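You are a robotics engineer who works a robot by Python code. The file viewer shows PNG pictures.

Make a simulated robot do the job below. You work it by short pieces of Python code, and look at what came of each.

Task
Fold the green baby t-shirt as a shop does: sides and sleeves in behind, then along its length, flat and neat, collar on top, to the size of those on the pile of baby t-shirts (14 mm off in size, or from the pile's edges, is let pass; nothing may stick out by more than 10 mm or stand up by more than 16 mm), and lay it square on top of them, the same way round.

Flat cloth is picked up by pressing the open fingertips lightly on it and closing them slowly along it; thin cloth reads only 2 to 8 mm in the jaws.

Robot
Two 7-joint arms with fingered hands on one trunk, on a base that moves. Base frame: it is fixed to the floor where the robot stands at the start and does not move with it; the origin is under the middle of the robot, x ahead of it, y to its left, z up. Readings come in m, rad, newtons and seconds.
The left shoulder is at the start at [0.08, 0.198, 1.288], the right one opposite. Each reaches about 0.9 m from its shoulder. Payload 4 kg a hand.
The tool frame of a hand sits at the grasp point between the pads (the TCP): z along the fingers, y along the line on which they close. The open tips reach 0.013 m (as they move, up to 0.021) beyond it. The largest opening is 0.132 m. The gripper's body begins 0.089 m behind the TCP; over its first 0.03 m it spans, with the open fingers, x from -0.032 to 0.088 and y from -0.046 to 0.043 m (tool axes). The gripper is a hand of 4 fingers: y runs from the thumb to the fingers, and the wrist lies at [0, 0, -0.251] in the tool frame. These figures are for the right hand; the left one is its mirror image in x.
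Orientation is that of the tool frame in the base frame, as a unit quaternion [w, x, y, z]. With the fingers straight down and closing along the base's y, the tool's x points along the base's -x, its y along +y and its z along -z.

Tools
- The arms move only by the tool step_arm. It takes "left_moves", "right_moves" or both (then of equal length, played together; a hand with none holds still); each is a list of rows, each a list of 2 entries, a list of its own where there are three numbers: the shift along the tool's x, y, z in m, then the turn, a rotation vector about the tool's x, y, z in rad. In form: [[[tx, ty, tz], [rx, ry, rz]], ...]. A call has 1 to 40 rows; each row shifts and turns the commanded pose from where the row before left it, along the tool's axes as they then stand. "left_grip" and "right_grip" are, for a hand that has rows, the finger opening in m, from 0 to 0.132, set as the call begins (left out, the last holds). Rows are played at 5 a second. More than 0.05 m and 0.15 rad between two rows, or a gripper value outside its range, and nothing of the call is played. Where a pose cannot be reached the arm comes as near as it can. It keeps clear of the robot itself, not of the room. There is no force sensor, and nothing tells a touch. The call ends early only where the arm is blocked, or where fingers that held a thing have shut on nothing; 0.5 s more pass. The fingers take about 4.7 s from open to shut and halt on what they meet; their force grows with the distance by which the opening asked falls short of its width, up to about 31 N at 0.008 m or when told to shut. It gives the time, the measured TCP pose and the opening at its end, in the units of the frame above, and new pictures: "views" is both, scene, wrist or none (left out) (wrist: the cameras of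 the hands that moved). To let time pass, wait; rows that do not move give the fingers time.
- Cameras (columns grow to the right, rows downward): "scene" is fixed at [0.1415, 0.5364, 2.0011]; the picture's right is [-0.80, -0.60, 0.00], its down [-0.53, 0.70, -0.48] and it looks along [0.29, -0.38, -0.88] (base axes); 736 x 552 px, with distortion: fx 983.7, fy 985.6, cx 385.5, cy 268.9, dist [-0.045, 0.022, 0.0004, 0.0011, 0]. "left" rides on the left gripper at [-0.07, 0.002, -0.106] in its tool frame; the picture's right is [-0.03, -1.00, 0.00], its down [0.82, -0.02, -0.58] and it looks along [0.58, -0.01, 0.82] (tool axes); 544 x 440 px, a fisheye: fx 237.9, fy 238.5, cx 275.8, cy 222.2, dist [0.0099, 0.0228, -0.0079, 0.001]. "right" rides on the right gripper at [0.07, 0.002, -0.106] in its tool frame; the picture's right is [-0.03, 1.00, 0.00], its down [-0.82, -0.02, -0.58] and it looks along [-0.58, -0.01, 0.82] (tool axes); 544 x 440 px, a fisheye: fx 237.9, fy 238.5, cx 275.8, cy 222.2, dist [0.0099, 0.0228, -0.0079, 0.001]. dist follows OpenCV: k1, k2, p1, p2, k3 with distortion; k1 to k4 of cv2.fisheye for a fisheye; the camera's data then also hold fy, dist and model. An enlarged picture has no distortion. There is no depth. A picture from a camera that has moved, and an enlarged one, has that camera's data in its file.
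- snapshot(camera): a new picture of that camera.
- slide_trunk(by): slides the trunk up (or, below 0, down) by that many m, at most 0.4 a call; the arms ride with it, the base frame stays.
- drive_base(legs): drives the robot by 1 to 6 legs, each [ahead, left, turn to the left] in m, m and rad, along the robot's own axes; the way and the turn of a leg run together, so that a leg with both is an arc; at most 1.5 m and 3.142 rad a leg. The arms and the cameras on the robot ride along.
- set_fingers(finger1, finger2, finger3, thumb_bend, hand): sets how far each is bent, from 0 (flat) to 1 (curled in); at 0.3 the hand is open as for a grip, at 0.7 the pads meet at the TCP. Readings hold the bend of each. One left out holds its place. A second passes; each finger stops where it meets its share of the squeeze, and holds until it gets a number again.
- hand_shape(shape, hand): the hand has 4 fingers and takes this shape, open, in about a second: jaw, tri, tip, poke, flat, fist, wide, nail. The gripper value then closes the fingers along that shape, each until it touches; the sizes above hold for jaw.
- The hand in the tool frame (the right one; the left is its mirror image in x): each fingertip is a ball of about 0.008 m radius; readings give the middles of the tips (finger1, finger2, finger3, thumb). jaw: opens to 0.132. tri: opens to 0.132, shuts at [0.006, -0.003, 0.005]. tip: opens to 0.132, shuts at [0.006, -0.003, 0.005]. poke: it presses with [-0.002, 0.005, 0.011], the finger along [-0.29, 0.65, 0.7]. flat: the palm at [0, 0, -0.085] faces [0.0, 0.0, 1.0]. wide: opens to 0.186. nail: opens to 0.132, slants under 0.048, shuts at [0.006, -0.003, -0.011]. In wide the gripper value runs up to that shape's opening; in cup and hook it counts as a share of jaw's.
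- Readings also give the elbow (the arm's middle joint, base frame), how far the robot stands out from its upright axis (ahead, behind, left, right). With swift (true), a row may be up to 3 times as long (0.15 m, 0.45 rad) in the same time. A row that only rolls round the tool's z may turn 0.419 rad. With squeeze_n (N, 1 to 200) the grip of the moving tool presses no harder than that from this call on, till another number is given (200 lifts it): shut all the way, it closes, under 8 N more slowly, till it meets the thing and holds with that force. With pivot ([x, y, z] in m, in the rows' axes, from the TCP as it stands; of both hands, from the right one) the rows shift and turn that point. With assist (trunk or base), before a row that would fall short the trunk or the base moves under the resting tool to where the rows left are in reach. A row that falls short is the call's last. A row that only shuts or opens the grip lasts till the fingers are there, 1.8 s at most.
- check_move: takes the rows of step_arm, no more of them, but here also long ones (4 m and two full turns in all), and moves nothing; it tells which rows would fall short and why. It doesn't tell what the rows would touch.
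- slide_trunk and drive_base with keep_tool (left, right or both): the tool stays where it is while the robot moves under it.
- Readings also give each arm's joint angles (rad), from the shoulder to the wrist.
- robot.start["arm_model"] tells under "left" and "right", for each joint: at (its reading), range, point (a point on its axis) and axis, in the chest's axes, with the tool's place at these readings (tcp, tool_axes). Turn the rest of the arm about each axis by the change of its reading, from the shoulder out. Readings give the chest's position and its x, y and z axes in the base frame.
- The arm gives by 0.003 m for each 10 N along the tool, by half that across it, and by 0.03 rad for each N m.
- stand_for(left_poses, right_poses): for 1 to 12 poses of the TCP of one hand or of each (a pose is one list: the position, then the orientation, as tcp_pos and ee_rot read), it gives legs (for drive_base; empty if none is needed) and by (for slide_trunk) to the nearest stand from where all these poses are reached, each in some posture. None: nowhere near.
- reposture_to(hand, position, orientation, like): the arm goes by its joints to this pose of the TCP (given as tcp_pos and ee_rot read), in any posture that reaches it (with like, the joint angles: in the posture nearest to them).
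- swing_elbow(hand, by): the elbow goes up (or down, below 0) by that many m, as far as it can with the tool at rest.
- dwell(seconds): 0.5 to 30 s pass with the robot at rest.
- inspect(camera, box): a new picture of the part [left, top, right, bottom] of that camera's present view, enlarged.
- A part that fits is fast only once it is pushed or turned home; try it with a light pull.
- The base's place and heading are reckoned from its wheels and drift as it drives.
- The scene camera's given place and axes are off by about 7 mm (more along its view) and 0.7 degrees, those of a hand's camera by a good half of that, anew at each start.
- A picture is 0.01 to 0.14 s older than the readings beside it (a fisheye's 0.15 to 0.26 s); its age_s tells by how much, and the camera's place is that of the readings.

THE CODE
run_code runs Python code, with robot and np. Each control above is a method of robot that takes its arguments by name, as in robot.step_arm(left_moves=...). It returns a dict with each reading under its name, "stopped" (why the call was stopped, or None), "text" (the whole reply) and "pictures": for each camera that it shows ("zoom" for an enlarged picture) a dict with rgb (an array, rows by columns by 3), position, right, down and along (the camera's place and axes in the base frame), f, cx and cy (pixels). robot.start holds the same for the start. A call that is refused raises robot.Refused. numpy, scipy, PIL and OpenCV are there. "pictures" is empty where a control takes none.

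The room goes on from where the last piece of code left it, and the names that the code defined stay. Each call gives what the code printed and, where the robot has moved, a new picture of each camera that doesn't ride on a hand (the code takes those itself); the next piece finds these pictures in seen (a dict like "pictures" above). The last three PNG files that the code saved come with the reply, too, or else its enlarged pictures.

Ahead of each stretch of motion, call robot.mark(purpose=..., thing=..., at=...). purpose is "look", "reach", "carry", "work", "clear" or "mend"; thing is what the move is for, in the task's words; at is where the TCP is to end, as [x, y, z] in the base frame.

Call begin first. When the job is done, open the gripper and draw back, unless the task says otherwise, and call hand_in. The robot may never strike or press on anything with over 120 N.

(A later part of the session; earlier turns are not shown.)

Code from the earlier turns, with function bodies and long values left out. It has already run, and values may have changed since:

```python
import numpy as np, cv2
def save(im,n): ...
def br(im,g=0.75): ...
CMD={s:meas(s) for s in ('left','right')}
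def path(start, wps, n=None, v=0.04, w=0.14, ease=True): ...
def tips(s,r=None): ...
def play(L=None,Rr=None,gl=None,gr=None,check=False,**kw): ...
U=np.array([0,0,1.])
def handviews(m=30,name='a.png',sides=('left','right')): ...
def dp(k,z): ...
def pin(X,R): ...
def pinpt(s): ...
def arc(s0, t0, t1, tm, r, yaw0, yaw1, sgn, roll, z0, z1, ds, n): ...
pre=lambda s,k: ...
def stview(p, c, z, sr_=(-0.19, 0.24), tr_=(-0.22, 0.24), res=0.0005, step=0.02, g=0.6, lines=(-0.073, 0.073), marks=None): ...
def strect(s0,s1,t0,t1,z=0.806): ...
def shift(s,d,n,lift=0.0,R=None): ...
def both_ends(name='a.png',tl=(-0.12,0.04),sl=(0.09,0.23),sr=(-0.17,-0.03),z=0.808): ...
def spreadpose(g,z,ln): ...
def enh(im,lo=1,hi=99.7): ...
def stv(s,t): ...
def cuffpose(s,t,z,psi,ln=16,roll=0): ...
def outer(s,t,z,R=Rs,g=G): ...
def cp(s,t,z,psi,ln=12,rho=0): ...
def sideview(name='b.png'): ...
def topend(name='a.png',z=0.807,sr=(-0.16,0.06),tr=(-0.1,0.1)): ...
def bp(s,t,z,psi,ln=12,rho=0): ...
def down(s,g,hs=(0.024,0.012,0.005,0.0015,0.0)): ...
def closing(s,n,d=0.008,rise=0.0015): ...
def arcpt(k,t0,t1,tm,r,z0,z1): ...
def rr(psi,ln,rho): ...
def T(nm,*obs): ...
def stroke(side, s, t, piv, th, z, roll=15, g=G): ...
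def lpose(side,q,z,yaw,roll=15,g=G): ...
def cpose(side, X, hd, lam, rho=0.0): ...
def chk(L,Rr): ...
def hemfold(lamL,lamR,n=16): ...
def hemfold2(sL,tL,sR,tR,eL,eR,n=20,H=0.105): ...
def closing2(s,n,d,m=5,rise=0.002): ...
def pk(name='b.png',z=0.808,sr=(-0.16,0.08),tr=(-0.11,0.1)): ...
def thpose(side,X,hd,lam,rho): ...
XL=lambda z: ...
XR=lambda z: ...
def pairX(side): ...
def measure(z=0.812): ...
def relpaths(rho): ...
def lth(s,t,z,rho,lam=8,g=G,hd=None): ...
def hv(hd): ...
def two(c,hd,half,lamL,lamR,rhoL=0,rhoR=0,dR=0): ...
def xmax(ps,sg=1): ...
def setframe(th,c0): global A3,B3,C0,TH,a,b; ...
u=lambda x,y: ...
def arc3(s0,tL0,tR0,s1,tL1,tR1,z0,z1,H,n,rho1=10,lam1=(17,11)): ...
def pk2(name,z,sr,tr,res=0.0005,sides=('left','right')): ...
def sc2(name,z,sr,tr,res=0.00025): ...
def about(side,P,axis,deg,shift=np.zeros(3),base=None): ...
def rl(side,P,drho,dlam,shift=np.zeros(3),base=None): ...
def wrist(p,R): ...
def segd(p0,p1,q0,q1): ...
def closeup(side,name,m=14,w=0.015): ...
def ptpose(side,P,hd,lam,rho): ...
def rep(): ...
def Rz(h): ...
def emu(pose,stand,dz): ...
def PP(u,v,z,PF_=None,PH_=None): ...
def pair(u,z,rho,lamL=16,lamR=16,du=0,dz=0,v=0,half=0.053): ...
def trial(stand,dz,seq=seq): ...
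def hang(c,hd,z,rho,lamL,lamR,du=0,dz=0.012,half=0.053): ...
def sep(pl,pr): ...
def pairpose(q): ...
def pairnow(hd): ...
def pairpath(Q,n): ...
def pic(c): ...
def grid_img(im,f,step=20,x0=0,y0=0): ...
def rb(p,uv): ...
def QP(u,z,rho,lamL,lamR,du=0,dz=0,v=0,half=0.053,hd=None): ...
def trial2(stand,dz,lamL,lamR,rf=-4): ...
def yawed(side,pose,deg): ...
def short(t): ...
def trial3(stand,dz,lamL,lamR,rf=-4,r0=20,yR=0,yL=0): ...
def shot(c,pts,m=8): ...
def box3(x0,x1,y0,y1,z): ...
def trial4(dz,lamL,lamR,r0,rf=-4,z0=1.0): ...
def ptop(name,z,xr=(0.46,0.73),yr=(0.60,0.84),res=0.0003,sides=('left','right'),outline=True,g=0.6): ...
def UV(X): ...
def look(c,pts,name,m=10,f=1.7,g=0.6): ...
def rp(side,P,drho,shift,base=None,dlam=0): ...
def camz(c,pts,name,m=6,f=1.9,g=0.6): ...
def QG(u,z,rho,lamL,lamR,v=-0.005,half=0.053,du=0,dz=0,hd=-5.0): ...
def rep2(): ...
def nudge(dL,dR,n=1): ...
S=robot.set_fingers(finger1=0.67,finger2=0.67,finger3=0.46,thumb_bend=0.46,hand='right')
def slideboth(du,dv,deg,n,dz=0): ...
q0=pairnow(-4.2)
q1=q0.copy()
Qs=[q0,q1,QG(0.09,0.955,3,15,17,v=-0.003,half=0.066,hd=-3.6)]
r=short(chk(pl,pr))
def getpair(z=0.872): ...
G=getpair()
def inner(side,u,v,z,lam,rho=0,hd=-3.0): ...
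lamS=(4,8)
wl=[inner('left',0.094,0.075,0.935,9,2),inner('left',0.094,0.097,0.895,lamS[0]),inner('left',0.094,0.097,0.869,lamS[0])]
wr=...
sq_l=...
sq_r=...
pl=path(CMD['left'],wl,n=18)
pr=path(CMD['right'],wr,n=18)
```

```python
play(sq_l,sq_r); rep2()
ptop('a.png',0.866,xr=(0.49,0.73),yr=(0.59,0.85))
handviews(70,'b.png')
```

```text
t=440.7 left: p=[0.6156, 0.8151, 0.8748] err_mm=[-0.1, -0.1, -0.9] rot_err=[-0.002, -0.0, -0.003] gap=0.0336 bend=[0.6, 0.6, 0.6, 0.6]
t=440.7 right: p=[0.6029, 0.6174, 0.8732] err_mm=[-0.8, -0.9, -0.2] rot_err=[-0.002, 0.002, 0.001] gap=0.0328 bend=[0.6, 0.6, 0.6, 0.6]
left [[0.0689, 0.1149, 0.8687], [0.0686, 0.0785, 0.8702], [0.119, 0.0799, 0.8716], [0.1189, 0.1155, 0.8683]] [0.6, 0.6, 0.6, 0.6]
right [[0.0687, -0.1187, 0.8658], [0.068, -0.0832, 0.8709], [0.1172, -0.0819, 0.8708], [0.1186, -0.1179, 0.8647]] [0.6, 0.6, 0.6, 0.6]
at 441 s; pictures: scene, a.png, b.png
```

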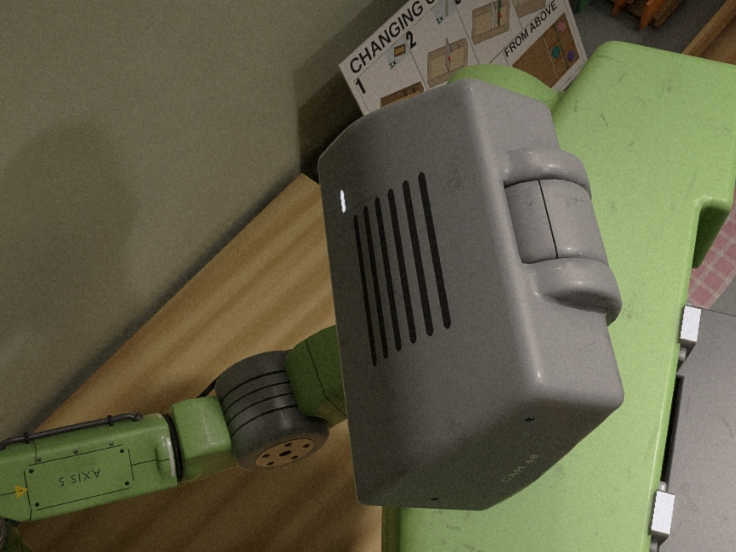

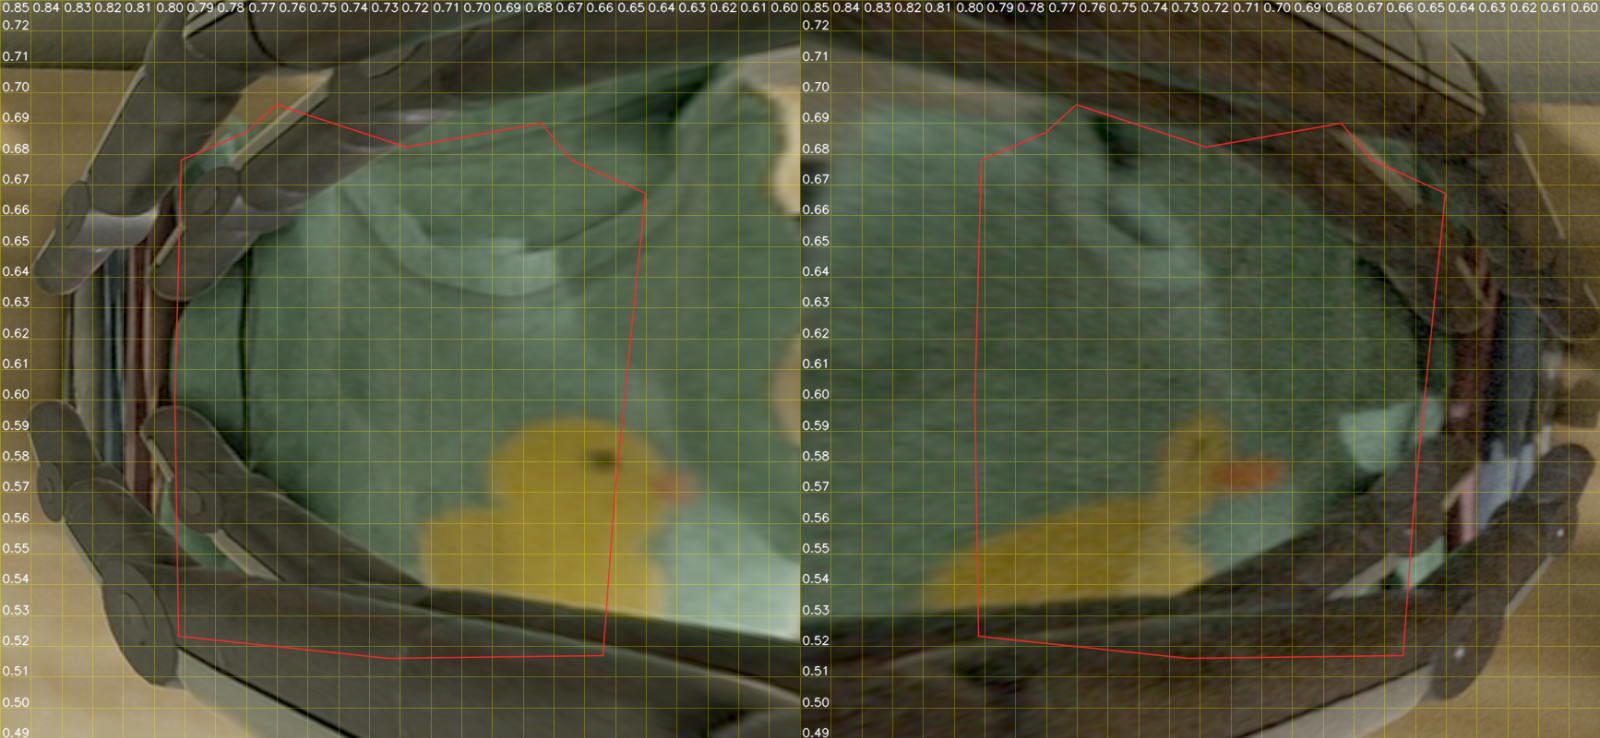

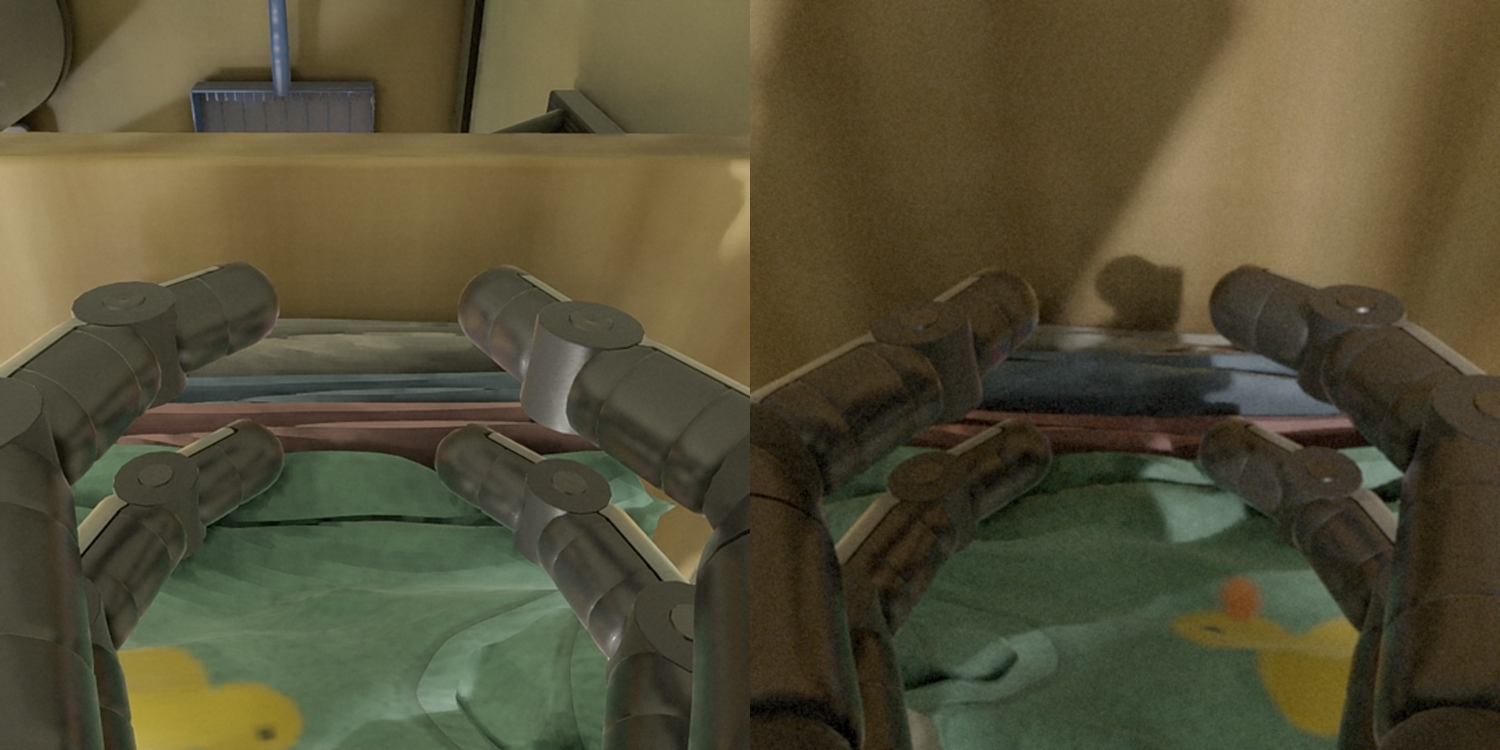

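```python
L=[inner('left',0.094,v,z,lamS[0]) for v,z in ((0.0765,0.8735),(0.0755,0.874),(0.0755,0.874),(0.081,0.874),(0.090,0.875),(0.095,0.878))]
Rr=[inner('right',0.094,v,z,lamS[1]) for v,z in ((-0.079,0.8725),(-0.0775,0.873),(-0.0775,0.873),(-0.083,0.873),(-0.091,0.875),(-0.095,0.878))]
r=short(chk(L,Rr)); assert r=='OK',r
play(L,Rr); rep2()
ptop('a.png',0.866,xr=(0.49,0.73),yr=(0.59,0.85))
handviews(70,'b.png')
```

```text
t=442.4 left: p=[0.6161, 0.8308, 0.8807] err_mm=[-0.6, -0.4, -1.0] rot_err=[-0.002, -0.0, 0.0] gap=0.0336 bend=[0.6, 0.6, 0.6, 0.6]
t=442.4 right: p=[0.6022, 0.6037, 0.8808] err_mm=[-0.7, -1.1, 0.4] rot_err=[-0.002, -0.001, -0.0] gap=0.0328 bend=[0.6, 0.6, 0.6, 0.6]
left [[0.0683, 0.1305, 0.8746], [0.0682, 0.0941, 0.8761], [0.1186, 0.0957, 0.8775], [0.1184, 0.1313, 0.8742]] [0.6, 0.6, 0.6, 0.6]
right [[0.0689, -0.1324, 0.8733], [0.0682, -0.0969, 0.8784], [0.1174, -0.0957, 0.8785], [0.1188, -0.1317, 0.8724]] [0.6, 0.6, 0.6, 0.6]
at 442 s; pictures: scene, a.png, b.png
```

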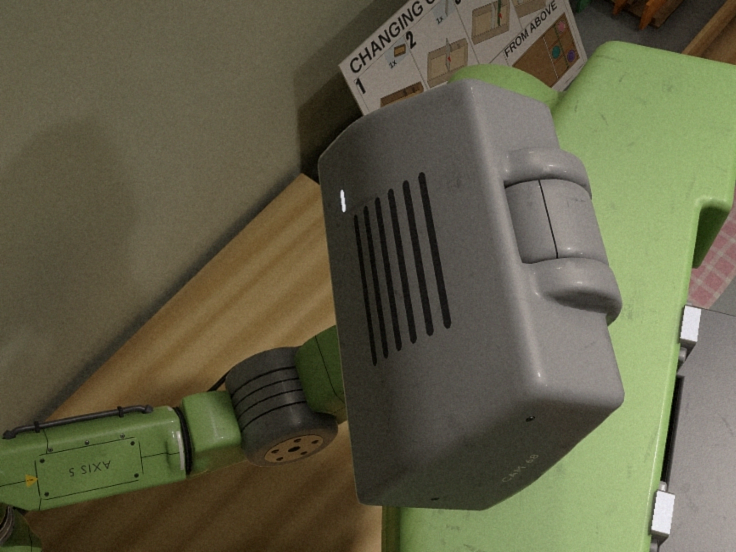

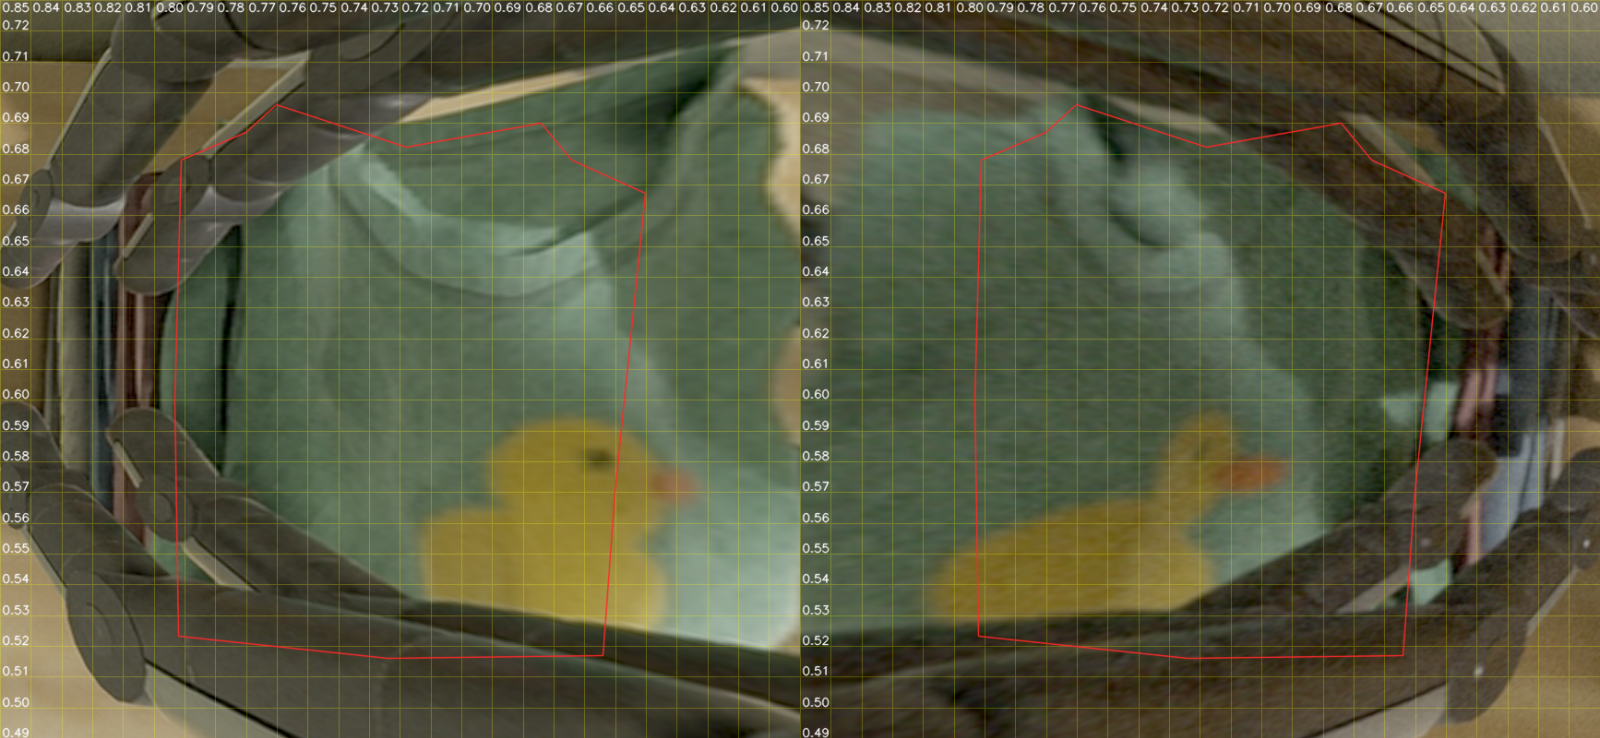

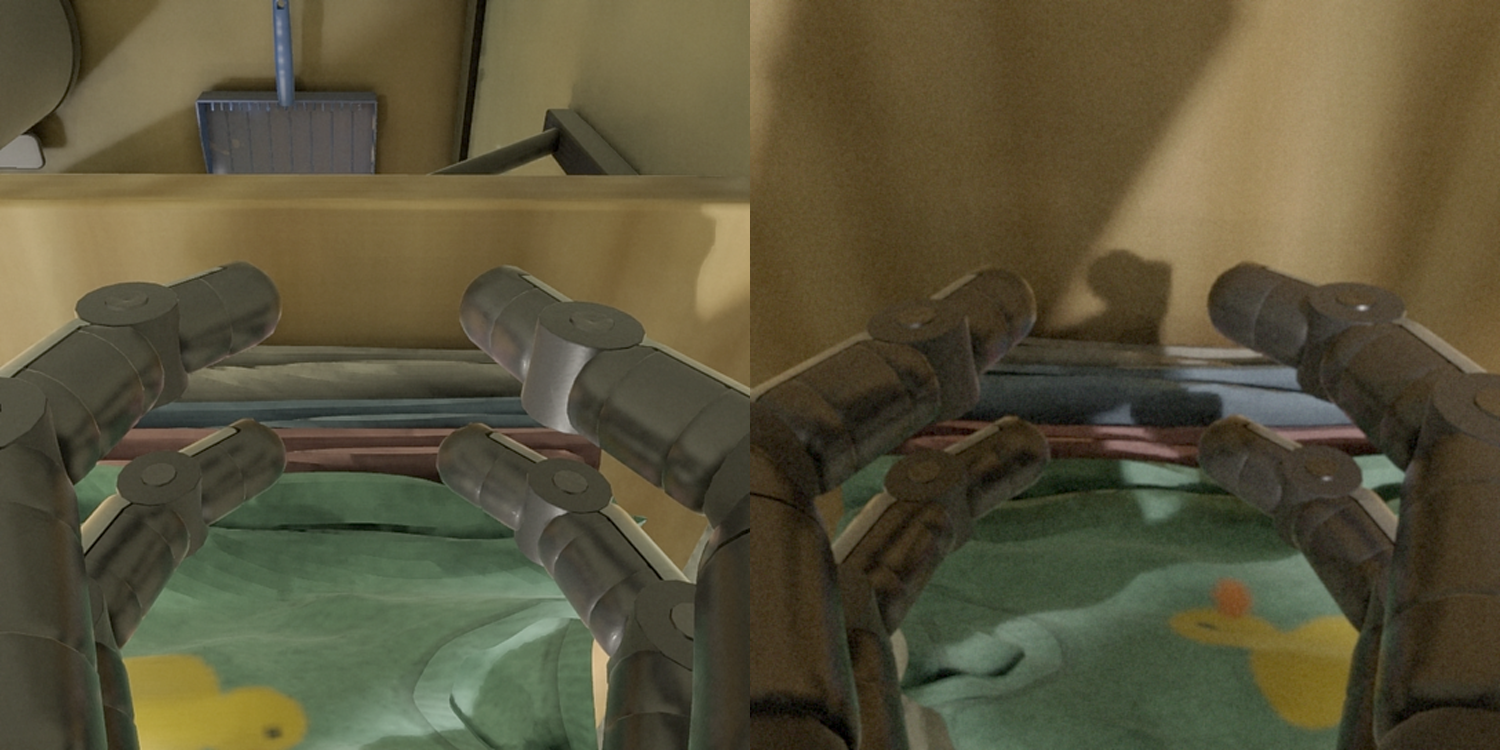

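```python
UC=0.081
def outer(side,u,v,z,lam,rho=1.5,hd=-3.0): return cpose(side,PP(u,v,z),hd,lam,rho)
for lam in (11,12,13,14):
    wl=[outer('left',0.09,0.125,0.905,5,0),outer('left',UC,0.075,0.922,lam-2),outer('left',UC,0.050,0.900,lam)]
    wr=[outer('right',0.09,-0.125,0.905,9,0),outer('right',UC+0.004,-0.075,0.922,lam),outer('right',UC+0.004,-0.051,0.900,lam+1)]
    pl=path(CMD['left'],wl,n=15); pr=path(CMD['right'],wr,n=15)
    dl=[outer('left',UC,0.050,z,lam) for z in (0.894,0.888,0.883,0.879,0.876,0.874)]
    dr=[outer('right',UC+e,-0.051,z,lam+1) for z,e in ((0.894,0.004),(0.888,0.003),(0.883,0.0005),(0.879,-0.001),(0.876,-0.001),(0.874,-0.001))]
    r=short(chk(pl+dl,pr+dr)); print(lam,r)
    if r=='OK': break
assert r=='OK'
print(min((p+R@np.array([0.018,0,0.005]))[2] for p,R in pl[4:]))
robot.mark(purpose='work',thing='press the folded green baby t-shirt flat',at=dl[-1][0].tolist())
play(pl,pr,0.110,0.110); rep2()
S=robot.set_fingers(finger1=0.367,finger2=0.367,finger3=0.367,thumb_bend=0.367,hand='left')
S=robot.set_fingers(finger1=0.367,finger2=0.367,finger3=0.367,thumb_bend=0.367,hand='right')
rep2()
ptop('a.png',0.878,xr=(0.49,0.73))
```

```text
11 OK
0.906866769956378
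t=445.8 left: p=[0.5984, 0.7524, 0.9079] err_mm=[-0.5, 0.3, -0.4] rot_err=[0.004, 0.003, 0.001] gap=0.11 bend=[0.37, 0.37, 0.37, 0.37]
t=445.8 right: p=[0.5978, 0.6838, 0.9091] err_mm=[-0.5, -0.5, 0.5] rot_err=[-0.009, 0.002, -0.0] gap=0.1092 bend=[0.37, 0.37, 0.37, 0.38]
left [[0.0182, 0.0497, 0.8974], [0.0188, 0.0139, 0.9029], [0.1423, 0.0158, 0.9072], [0.1432, 0.0514, 0.9003]] [0.37, 0.37, 0.37, 0.37]
right [[0.0217, -0.0518, 0.8975], [0.0206, -0.0168, 0.9061], [0.1475, -0.0158, 0.908], [0.1471, -0.0508, 0.9018]] [0.37, 0.37, 0.37, 0.38]
left [[0.0163, 0.0493, 0.8976], [0.0172, 0.0147, 0.9036], [0.1449, 0.0152, 0.9065], [0.1442, 0.052, 0.9001]] [0.36, 0.36, 0.36, 0.36]
right [[0.0213, -0.0517, 0.8977], [0.0209, -0.0172, 0.9053], [0.1488, -0.0157, 0.9078], [0.1496, -0.0519, 0.9013]] [0.36, 0.36, 0.36, 0.36]
at 448 s; pictures: scene, a.png
```

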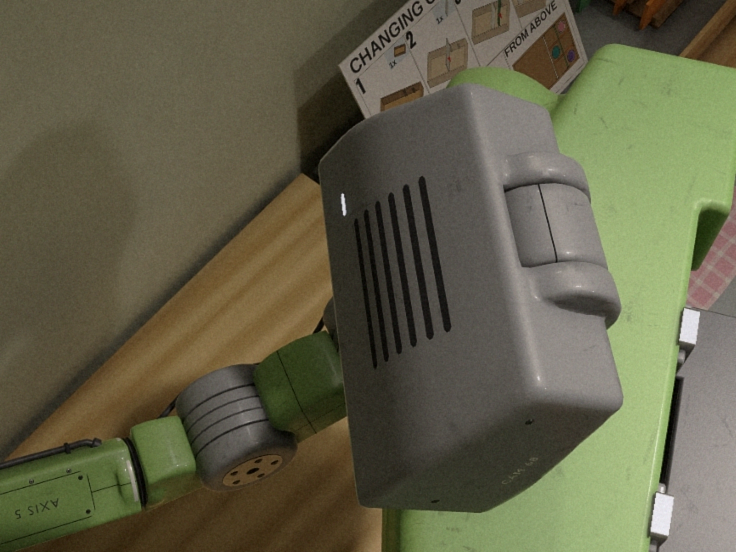

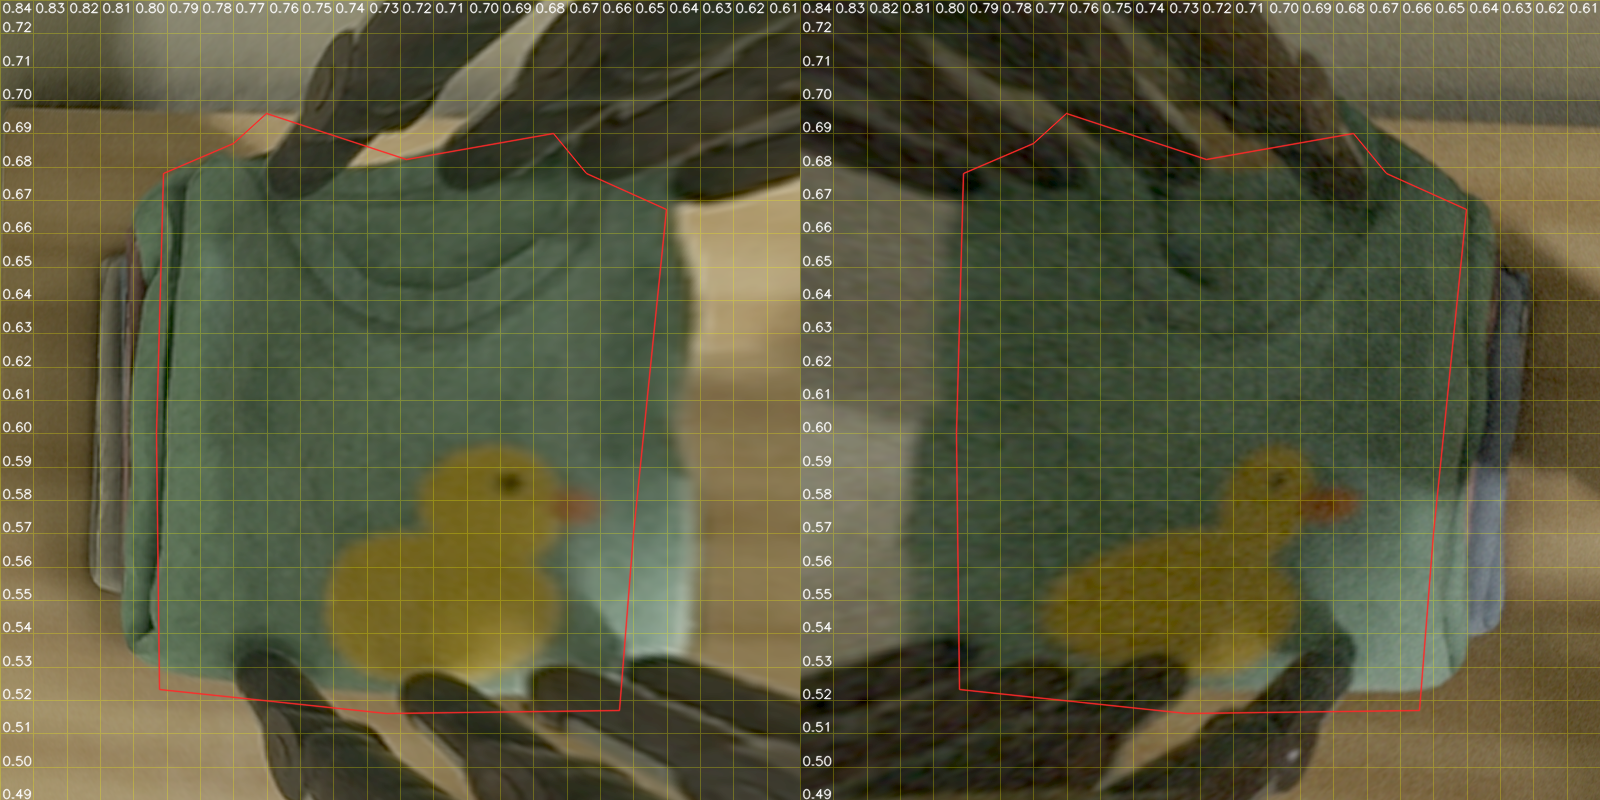

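```python
UC=0.086
dl=[outer('left',UC+e,0.050,z,lam) for z,e in ((0.899,-0.002),(0.895,0),(0.888,0),(0.883,0),(0.879,0),(0.876,0),(0.874,0))]
dr=[outer('right',UC+e,-0.051,z,lam+1) for z,e in ((0.900,0.002),(0.896,0.003),(0.889,0.002),(0.883,-0.001),(0.879,-0.002),(0.876,-0.002),(0.874,-0.002))]
r=short(chk(dl,dr)); assert r=='OK',r
play(dl,dr); rep2()
ptop('a.png',0.868,xr=(0.49,0.73))
```

```text
t=449.3 left: p=[0.6038, 0.7519, 0.885] err_mm=[-0.1, 0.1, 2.7] rot_err=[0.003, 0.007, 0.002] gap=0.1151 bend=[0.35, 0.36, 0.36, 0.36]
t=449.3 right: p=[0.5974, 0.6839, 0.886] err_mm=[0.1, -0.5, 3.4] rot_err=[-0.005, 0.006, 0.0] gap=0.1136 bend=[0.36, 0.36, 0.36, 0.36]
left [[0.02, 0.0498, 0.8757], [0.0222, 0.0147, 0.881], [0.1499, 0.0154, 0.8834], [0.1491, 0.0522, 0.8769]] [0.35, 0.36, 0.36, 0.36]
right [[0.0193, -0.0531, 0.8769], [0.0201, -0.017, 0.8831], [0.148, -0.0155, 0.8852], [0.1488, -0.0516, 0.8786]] [0.36, 0.36, 0.36, 0.36]
at 449 s; pictures: scene, a.png
```

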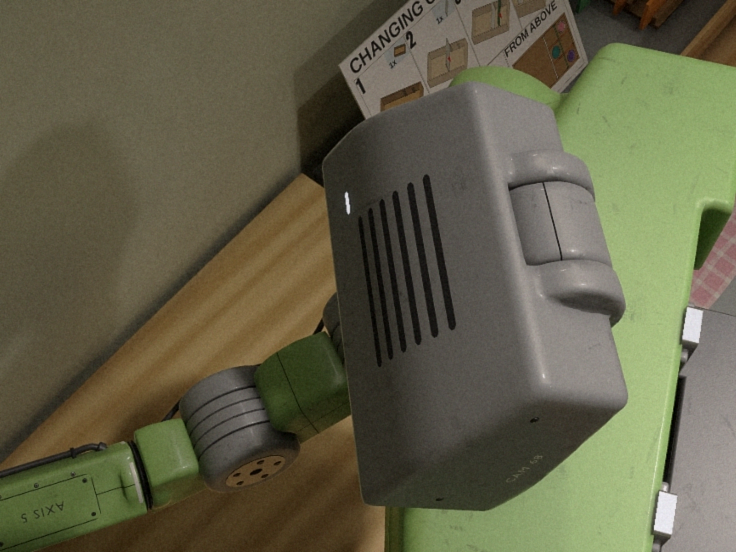

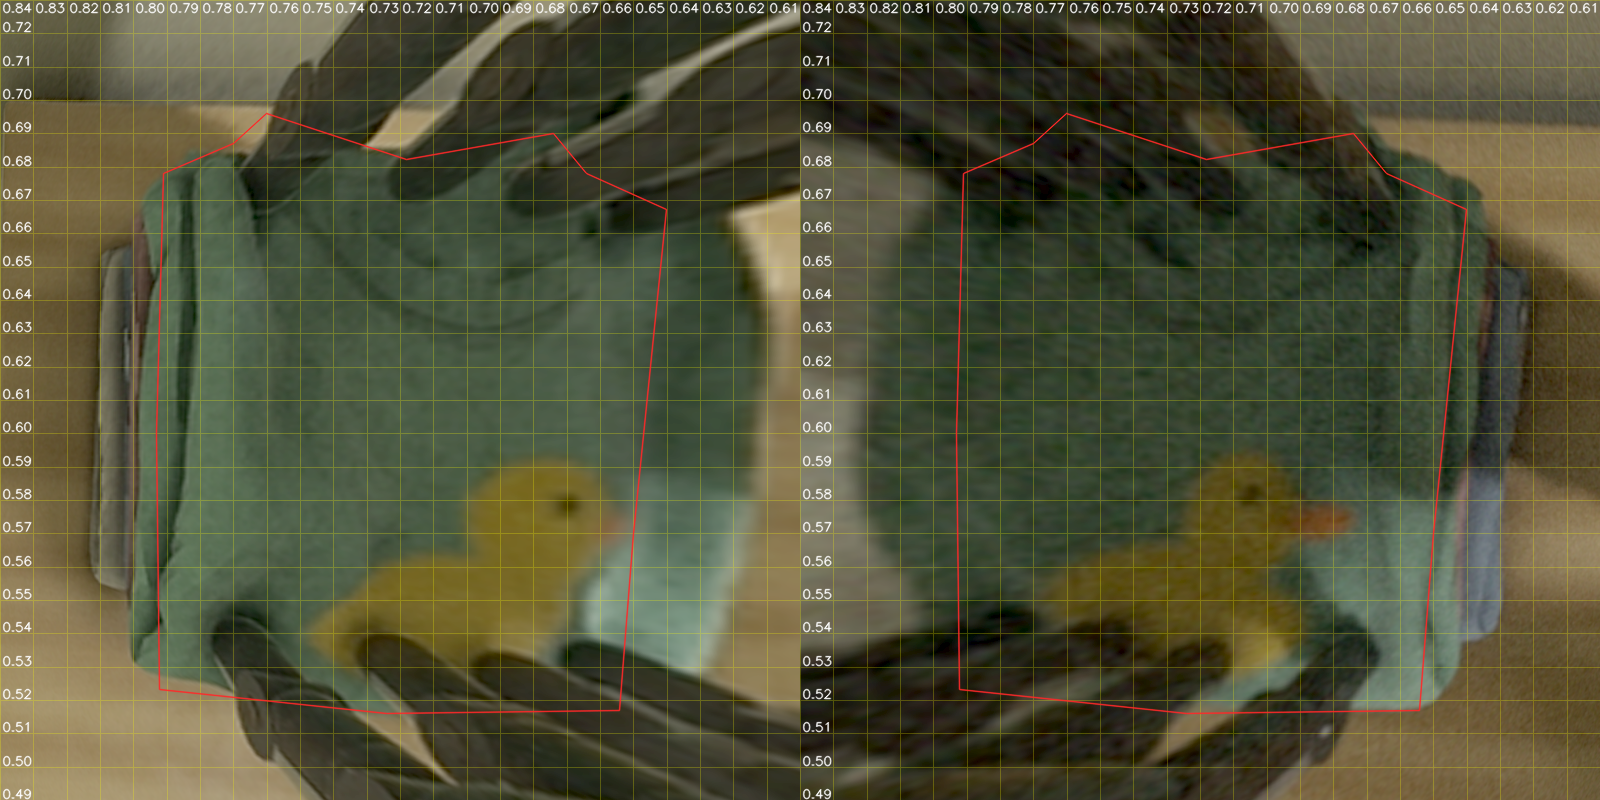

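```python
q0=pairnow(-3.0); q1=q0.copy(); q1[2]+=0.024
Qs=[q0,q1,QG(0.09,0.965,3,15,17,v=-0.001,half=0.066,hd=-3.6)]
pl,pr=pairpath(Qs,12); r=short(chk(pl,pr)); print(r); assert r=='OK'
robot.mark(purpose='clear',thing='folded green baby t-shirt',at=pl[-1][0].tolist())
k=[i for i,(p,R) in enumerate(pl) if p[2]-CMD['left'][0][2]>0.026][0]+1
play(pl[:k],pr[:k])
play(pl[k:],pr[k:],0.132,0.132)
G=getpair()
ptop('a.png',0.876,xr=(0.49,0.73))
save(np.hstack([cv2.resize(br(G[c]['rgb'],0.55),None,fx=1.45,fy=1.45,interpolation=cv2.INTER_CUBIC) for c in ('left','right')]),'b.png')
print(G['left']['position'],G['right']['position'])
```

```text
OK
t=450.5 left: p=[0.6032, 0.752, 0.9078] err_mm=[-0.7, 0.2, -0.9] rot_err=[-0.003, -0.001, 0.002] gap=0.1138 bend=[0.36, 0.36, 0.36, 0.36]
t=450.5 right: p=[0.5969, 0.6841, 0.9091] err_mm=[-0.4, -0.3, 0.1] rot_err=[-0.002, 0.001, -0.0] gap=0.1132 bend=[0.36, 0.36, 0.36, 0.36]
t=452.4 left: p=[0.6084, 0.7678, 0.974] err_mm=[0.0, 0.6, -0.5] rot_err=[-0.002, 0.001, 0.005] gap=0.1321 bend=[0.3, 0.3, 0.3, 0.3]
t=452.4 right: p=[0.602, 0.6669, 0.975] err_mm=[-0.1, -0.3, -0.0] rot_err=[-0.007, -0.0, 0.003] gap=0.1317 bend=[0.3, 0.3, 0.3, 0.3]
[0.609 0.863 1.058] [0.591 0.57  1.057]
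at 452 s; pictures: scene, a.png, b.png
```

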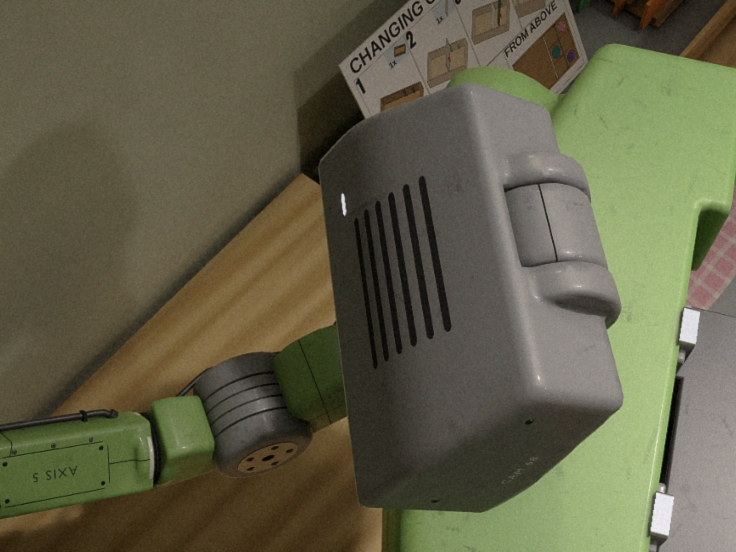

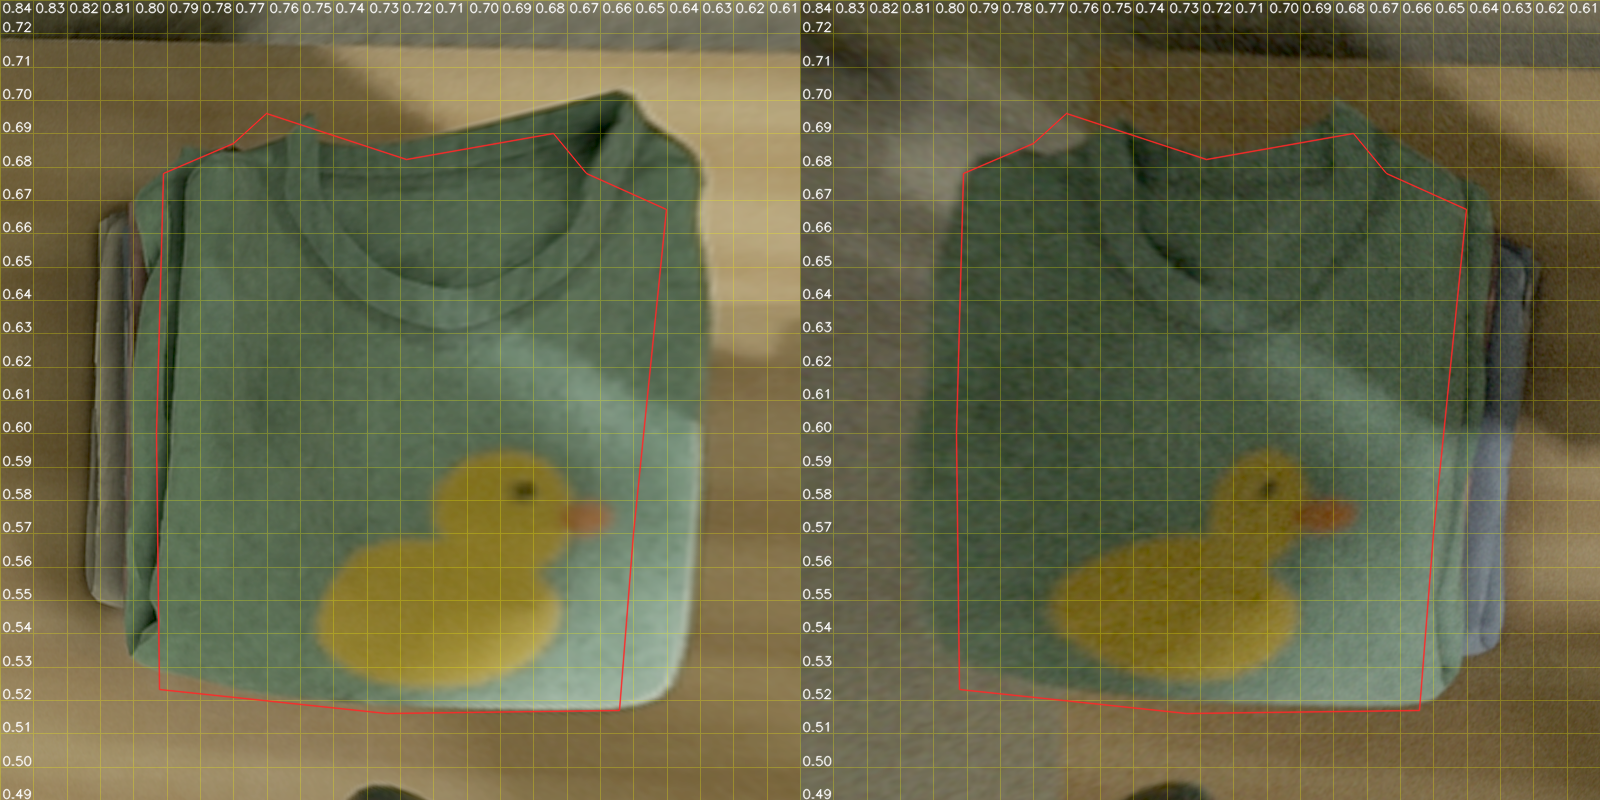

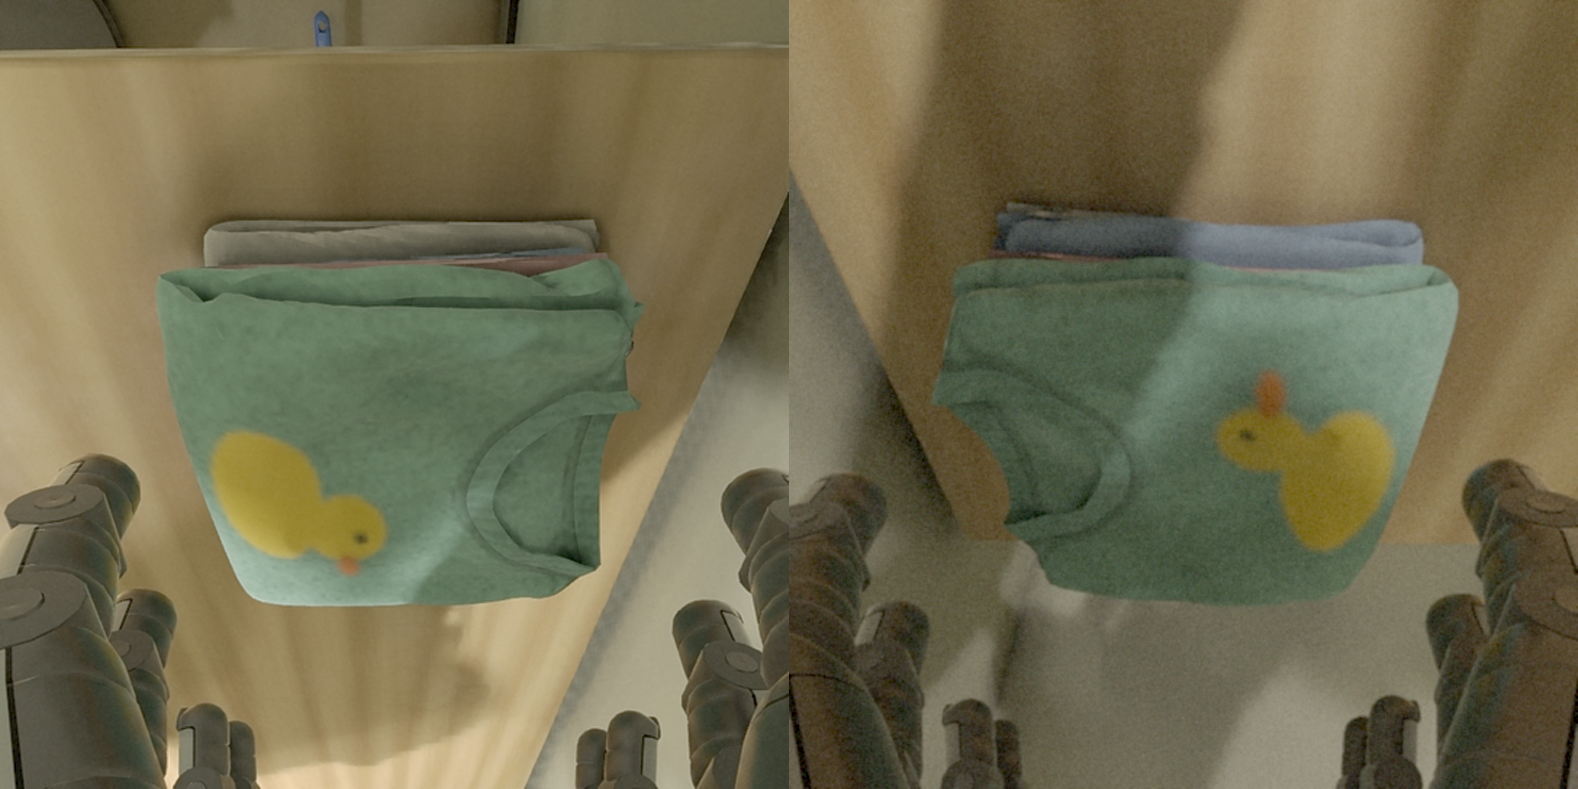

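```python
def tipat2(side,X,off,hd,lam,rho):
    p,R=cpose(side,X,hd,lam,rho); return (X-R@np.array(off),R)
def lf3(u,v,z,lam=4): return tipat2('left',PP(u,v,z),[0.018,-0.074,0.005],-9,lam,0)
def rth(u,v,z,lam=13,rho=-2.3): return tipat2('right',PP(u,v,z),[0.018,-0.074,0.005],-3.6,lam,rho)
wl=[lf3(0.150,0.078,0.93,9),lf3(0.148,0.096,0.895),lf3(0.148,0.096,0.870)]
wr=[rth(0.174,-0.048,0.925,15,0),rth(0.174,-0.044,0.900),rth(0.1745,-0.044,0.882),rth(0.175,-0.044,0.8725)]
pl=path(CMD['left'],wl,n=15); pr=path(CMD['right'],wr,n=15)
push=[lf3(0.148,v,z) for v,z in ((0.092,0.870),(0.086,0.870),(0.081,0.871),(0.078,0.872),(0.0765,0.873),(0.0765,0.873),(0.083,0.873),(0.092,0.875),(0.096,0.880))]
r=short(chk(pl+push,pr+[pr[-1]]*len(push))); print(r,xmax(pr))
for s,P in (('left',push[4]),('right',pr[-1])):
    p,R=P; print(s,[UV(p+R@np.array([x,y,0.005])).round(3).tolist() for x in (-0.018,0.018) for y in (0.074,-0.074)])
assert r=='OK'
M0=shot('left',box3(0.50,0.715,0.625,0.815,0.88),2)[1]
robot.mark(purpose='work',thing='collar tip and hem corner of the green baby t-shirt',at=pr[-1][0].tolist())
S=robot.set_fingers(finger1=0.3,finger2=0.3,finger3=0.3,thumb_bend=0.3,hand='right')
play(pl,pr); rep2()
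ptop('a.png',0.868,xr=(0.49,0.73),yr=(0.59,0.85))
```

```text
OK 0.6757774479807206
left [[0.004, 0.126, 0.87], [0.151, 0.112, 0.87], [0.001, 0.09, 0.873], [0.148, 0.077, 0.873]]
right [[0.027, -0.009, 0.887], [0.175, -0.009, 0.881], [0.027, -0.044, 0.878], [0.175, -0.044, 0.872]]
t=456.7 left: p=[0.5997, 0.8401, 0.8737] err_mm=[0.2, -0.1, -0.0] rot_err=[0.0, 0.001, -0.003] gap=0.1321 bend=[0.3, 0.3, 0.3, 0.3]
t=456.7 right: p=[0.6154, 0.69, 0.8845] err_mm=[-0.1, -0.1, 0.1] rot_err=[-0.004, 0.001, 0.001] gap=0.1331 bend=[0.3, 0.3, 0.3, 0.3]
left [[0.0037, 0.1463, 0.8678], [0.0011, 0.1094, 0.8697], [0.1484, 0.0956, 0.8694], [0.1515, 0.1325, 0.8664]] [0.3, 0.3, 0.3, 0.3]
right [[0.0271, -0.0446, 0.8769], [0.0278, -0.0088, 0.8865], [0.1753, -0.009, 0.8797], [0.1756, -0.0441, 0.8722]] [0.3, 0.3, 0.3, 0.3]
at 457 s; pictures: scene, a.png
```

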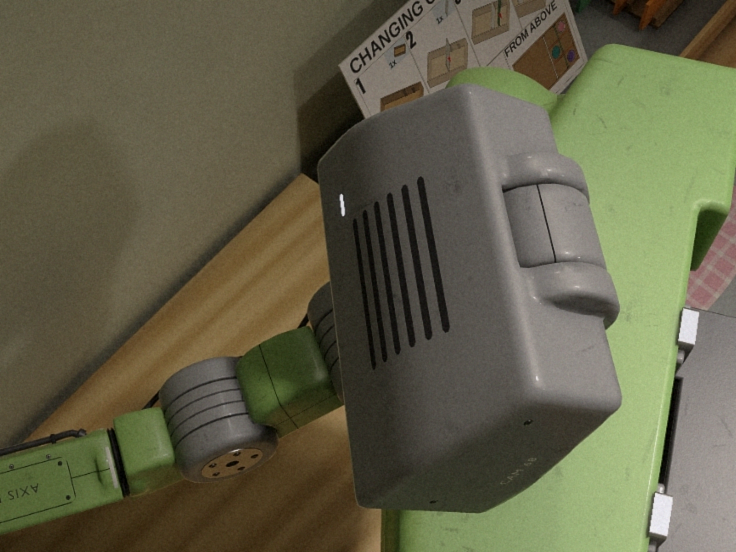

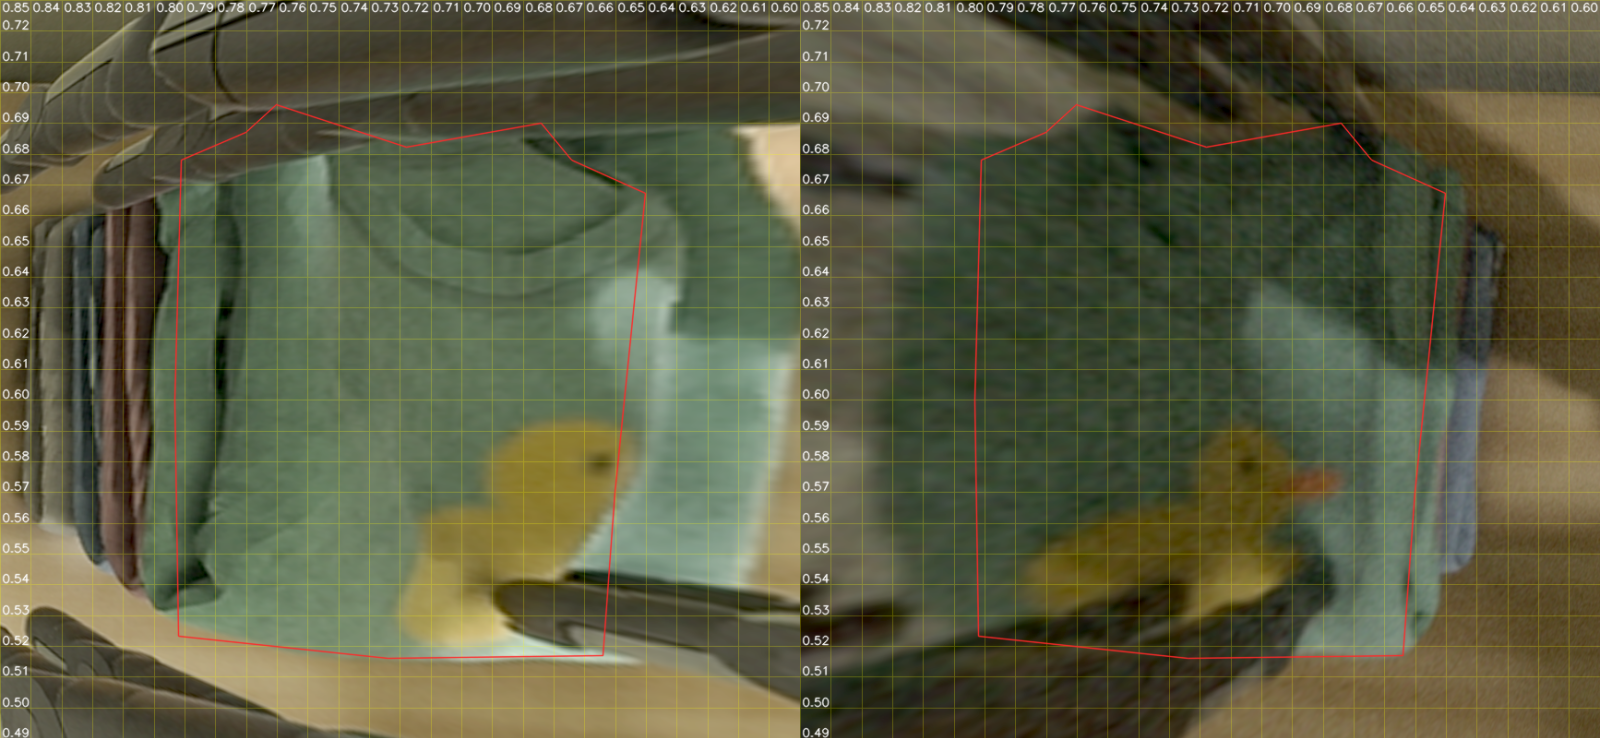

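```python
fR=tips('right')[0]; bR=CMD['right']
Rr=[rp('right',fR,-1.3*k,-0.0005*U,bR) for k in (0.4,0.8,1,1,1,1,1,1,1)]
r=short(chk(push,Rr)); assert r=='OK',r
play(push,Rr); rep2()
ptop('a.png',0.868,xr=(0.49,0.73),yr=(0.59,0.85))
handviews(25,'b.png')
```

```text
t=458.9 left: p=[0.5996, 0.8394, 0.8837] err_mm=[0.1, -0.8, -0.0] rot_err=[0.001, 0.004, -0.0] gap=0.1321 bend=[0.3, 0.3, 0.3, 0.3]
t=458.9 right: p=[0.6157, 0.69, 0.8838] err_mm=[0.1, -0.1, 1.6] rot_err=[-0.005, -0.007, -0.002] gap=0.1336 bend=[0.3, 0.3, 0.3, 0.3]
left [[0.0036, 0.1454, 0.8781], [0.0011, 0.1085, 0.8799], [0.1484, 0.0951, 0.8791], [0.1514, 0.132, 0.8762]] [0.3, 0.3, 0.3, 0.3]
right [[0.0272, -0.0444, 0.8772], [0.0282, -0.0086, 0.8868], [0.1756, -0.0092, 0.8779], [0.1761, -0.0443, 0.8711]] [0.3, 0.3, 0.3, 0.3]
at 459 s; pictures: scene, a.png, b.png
```

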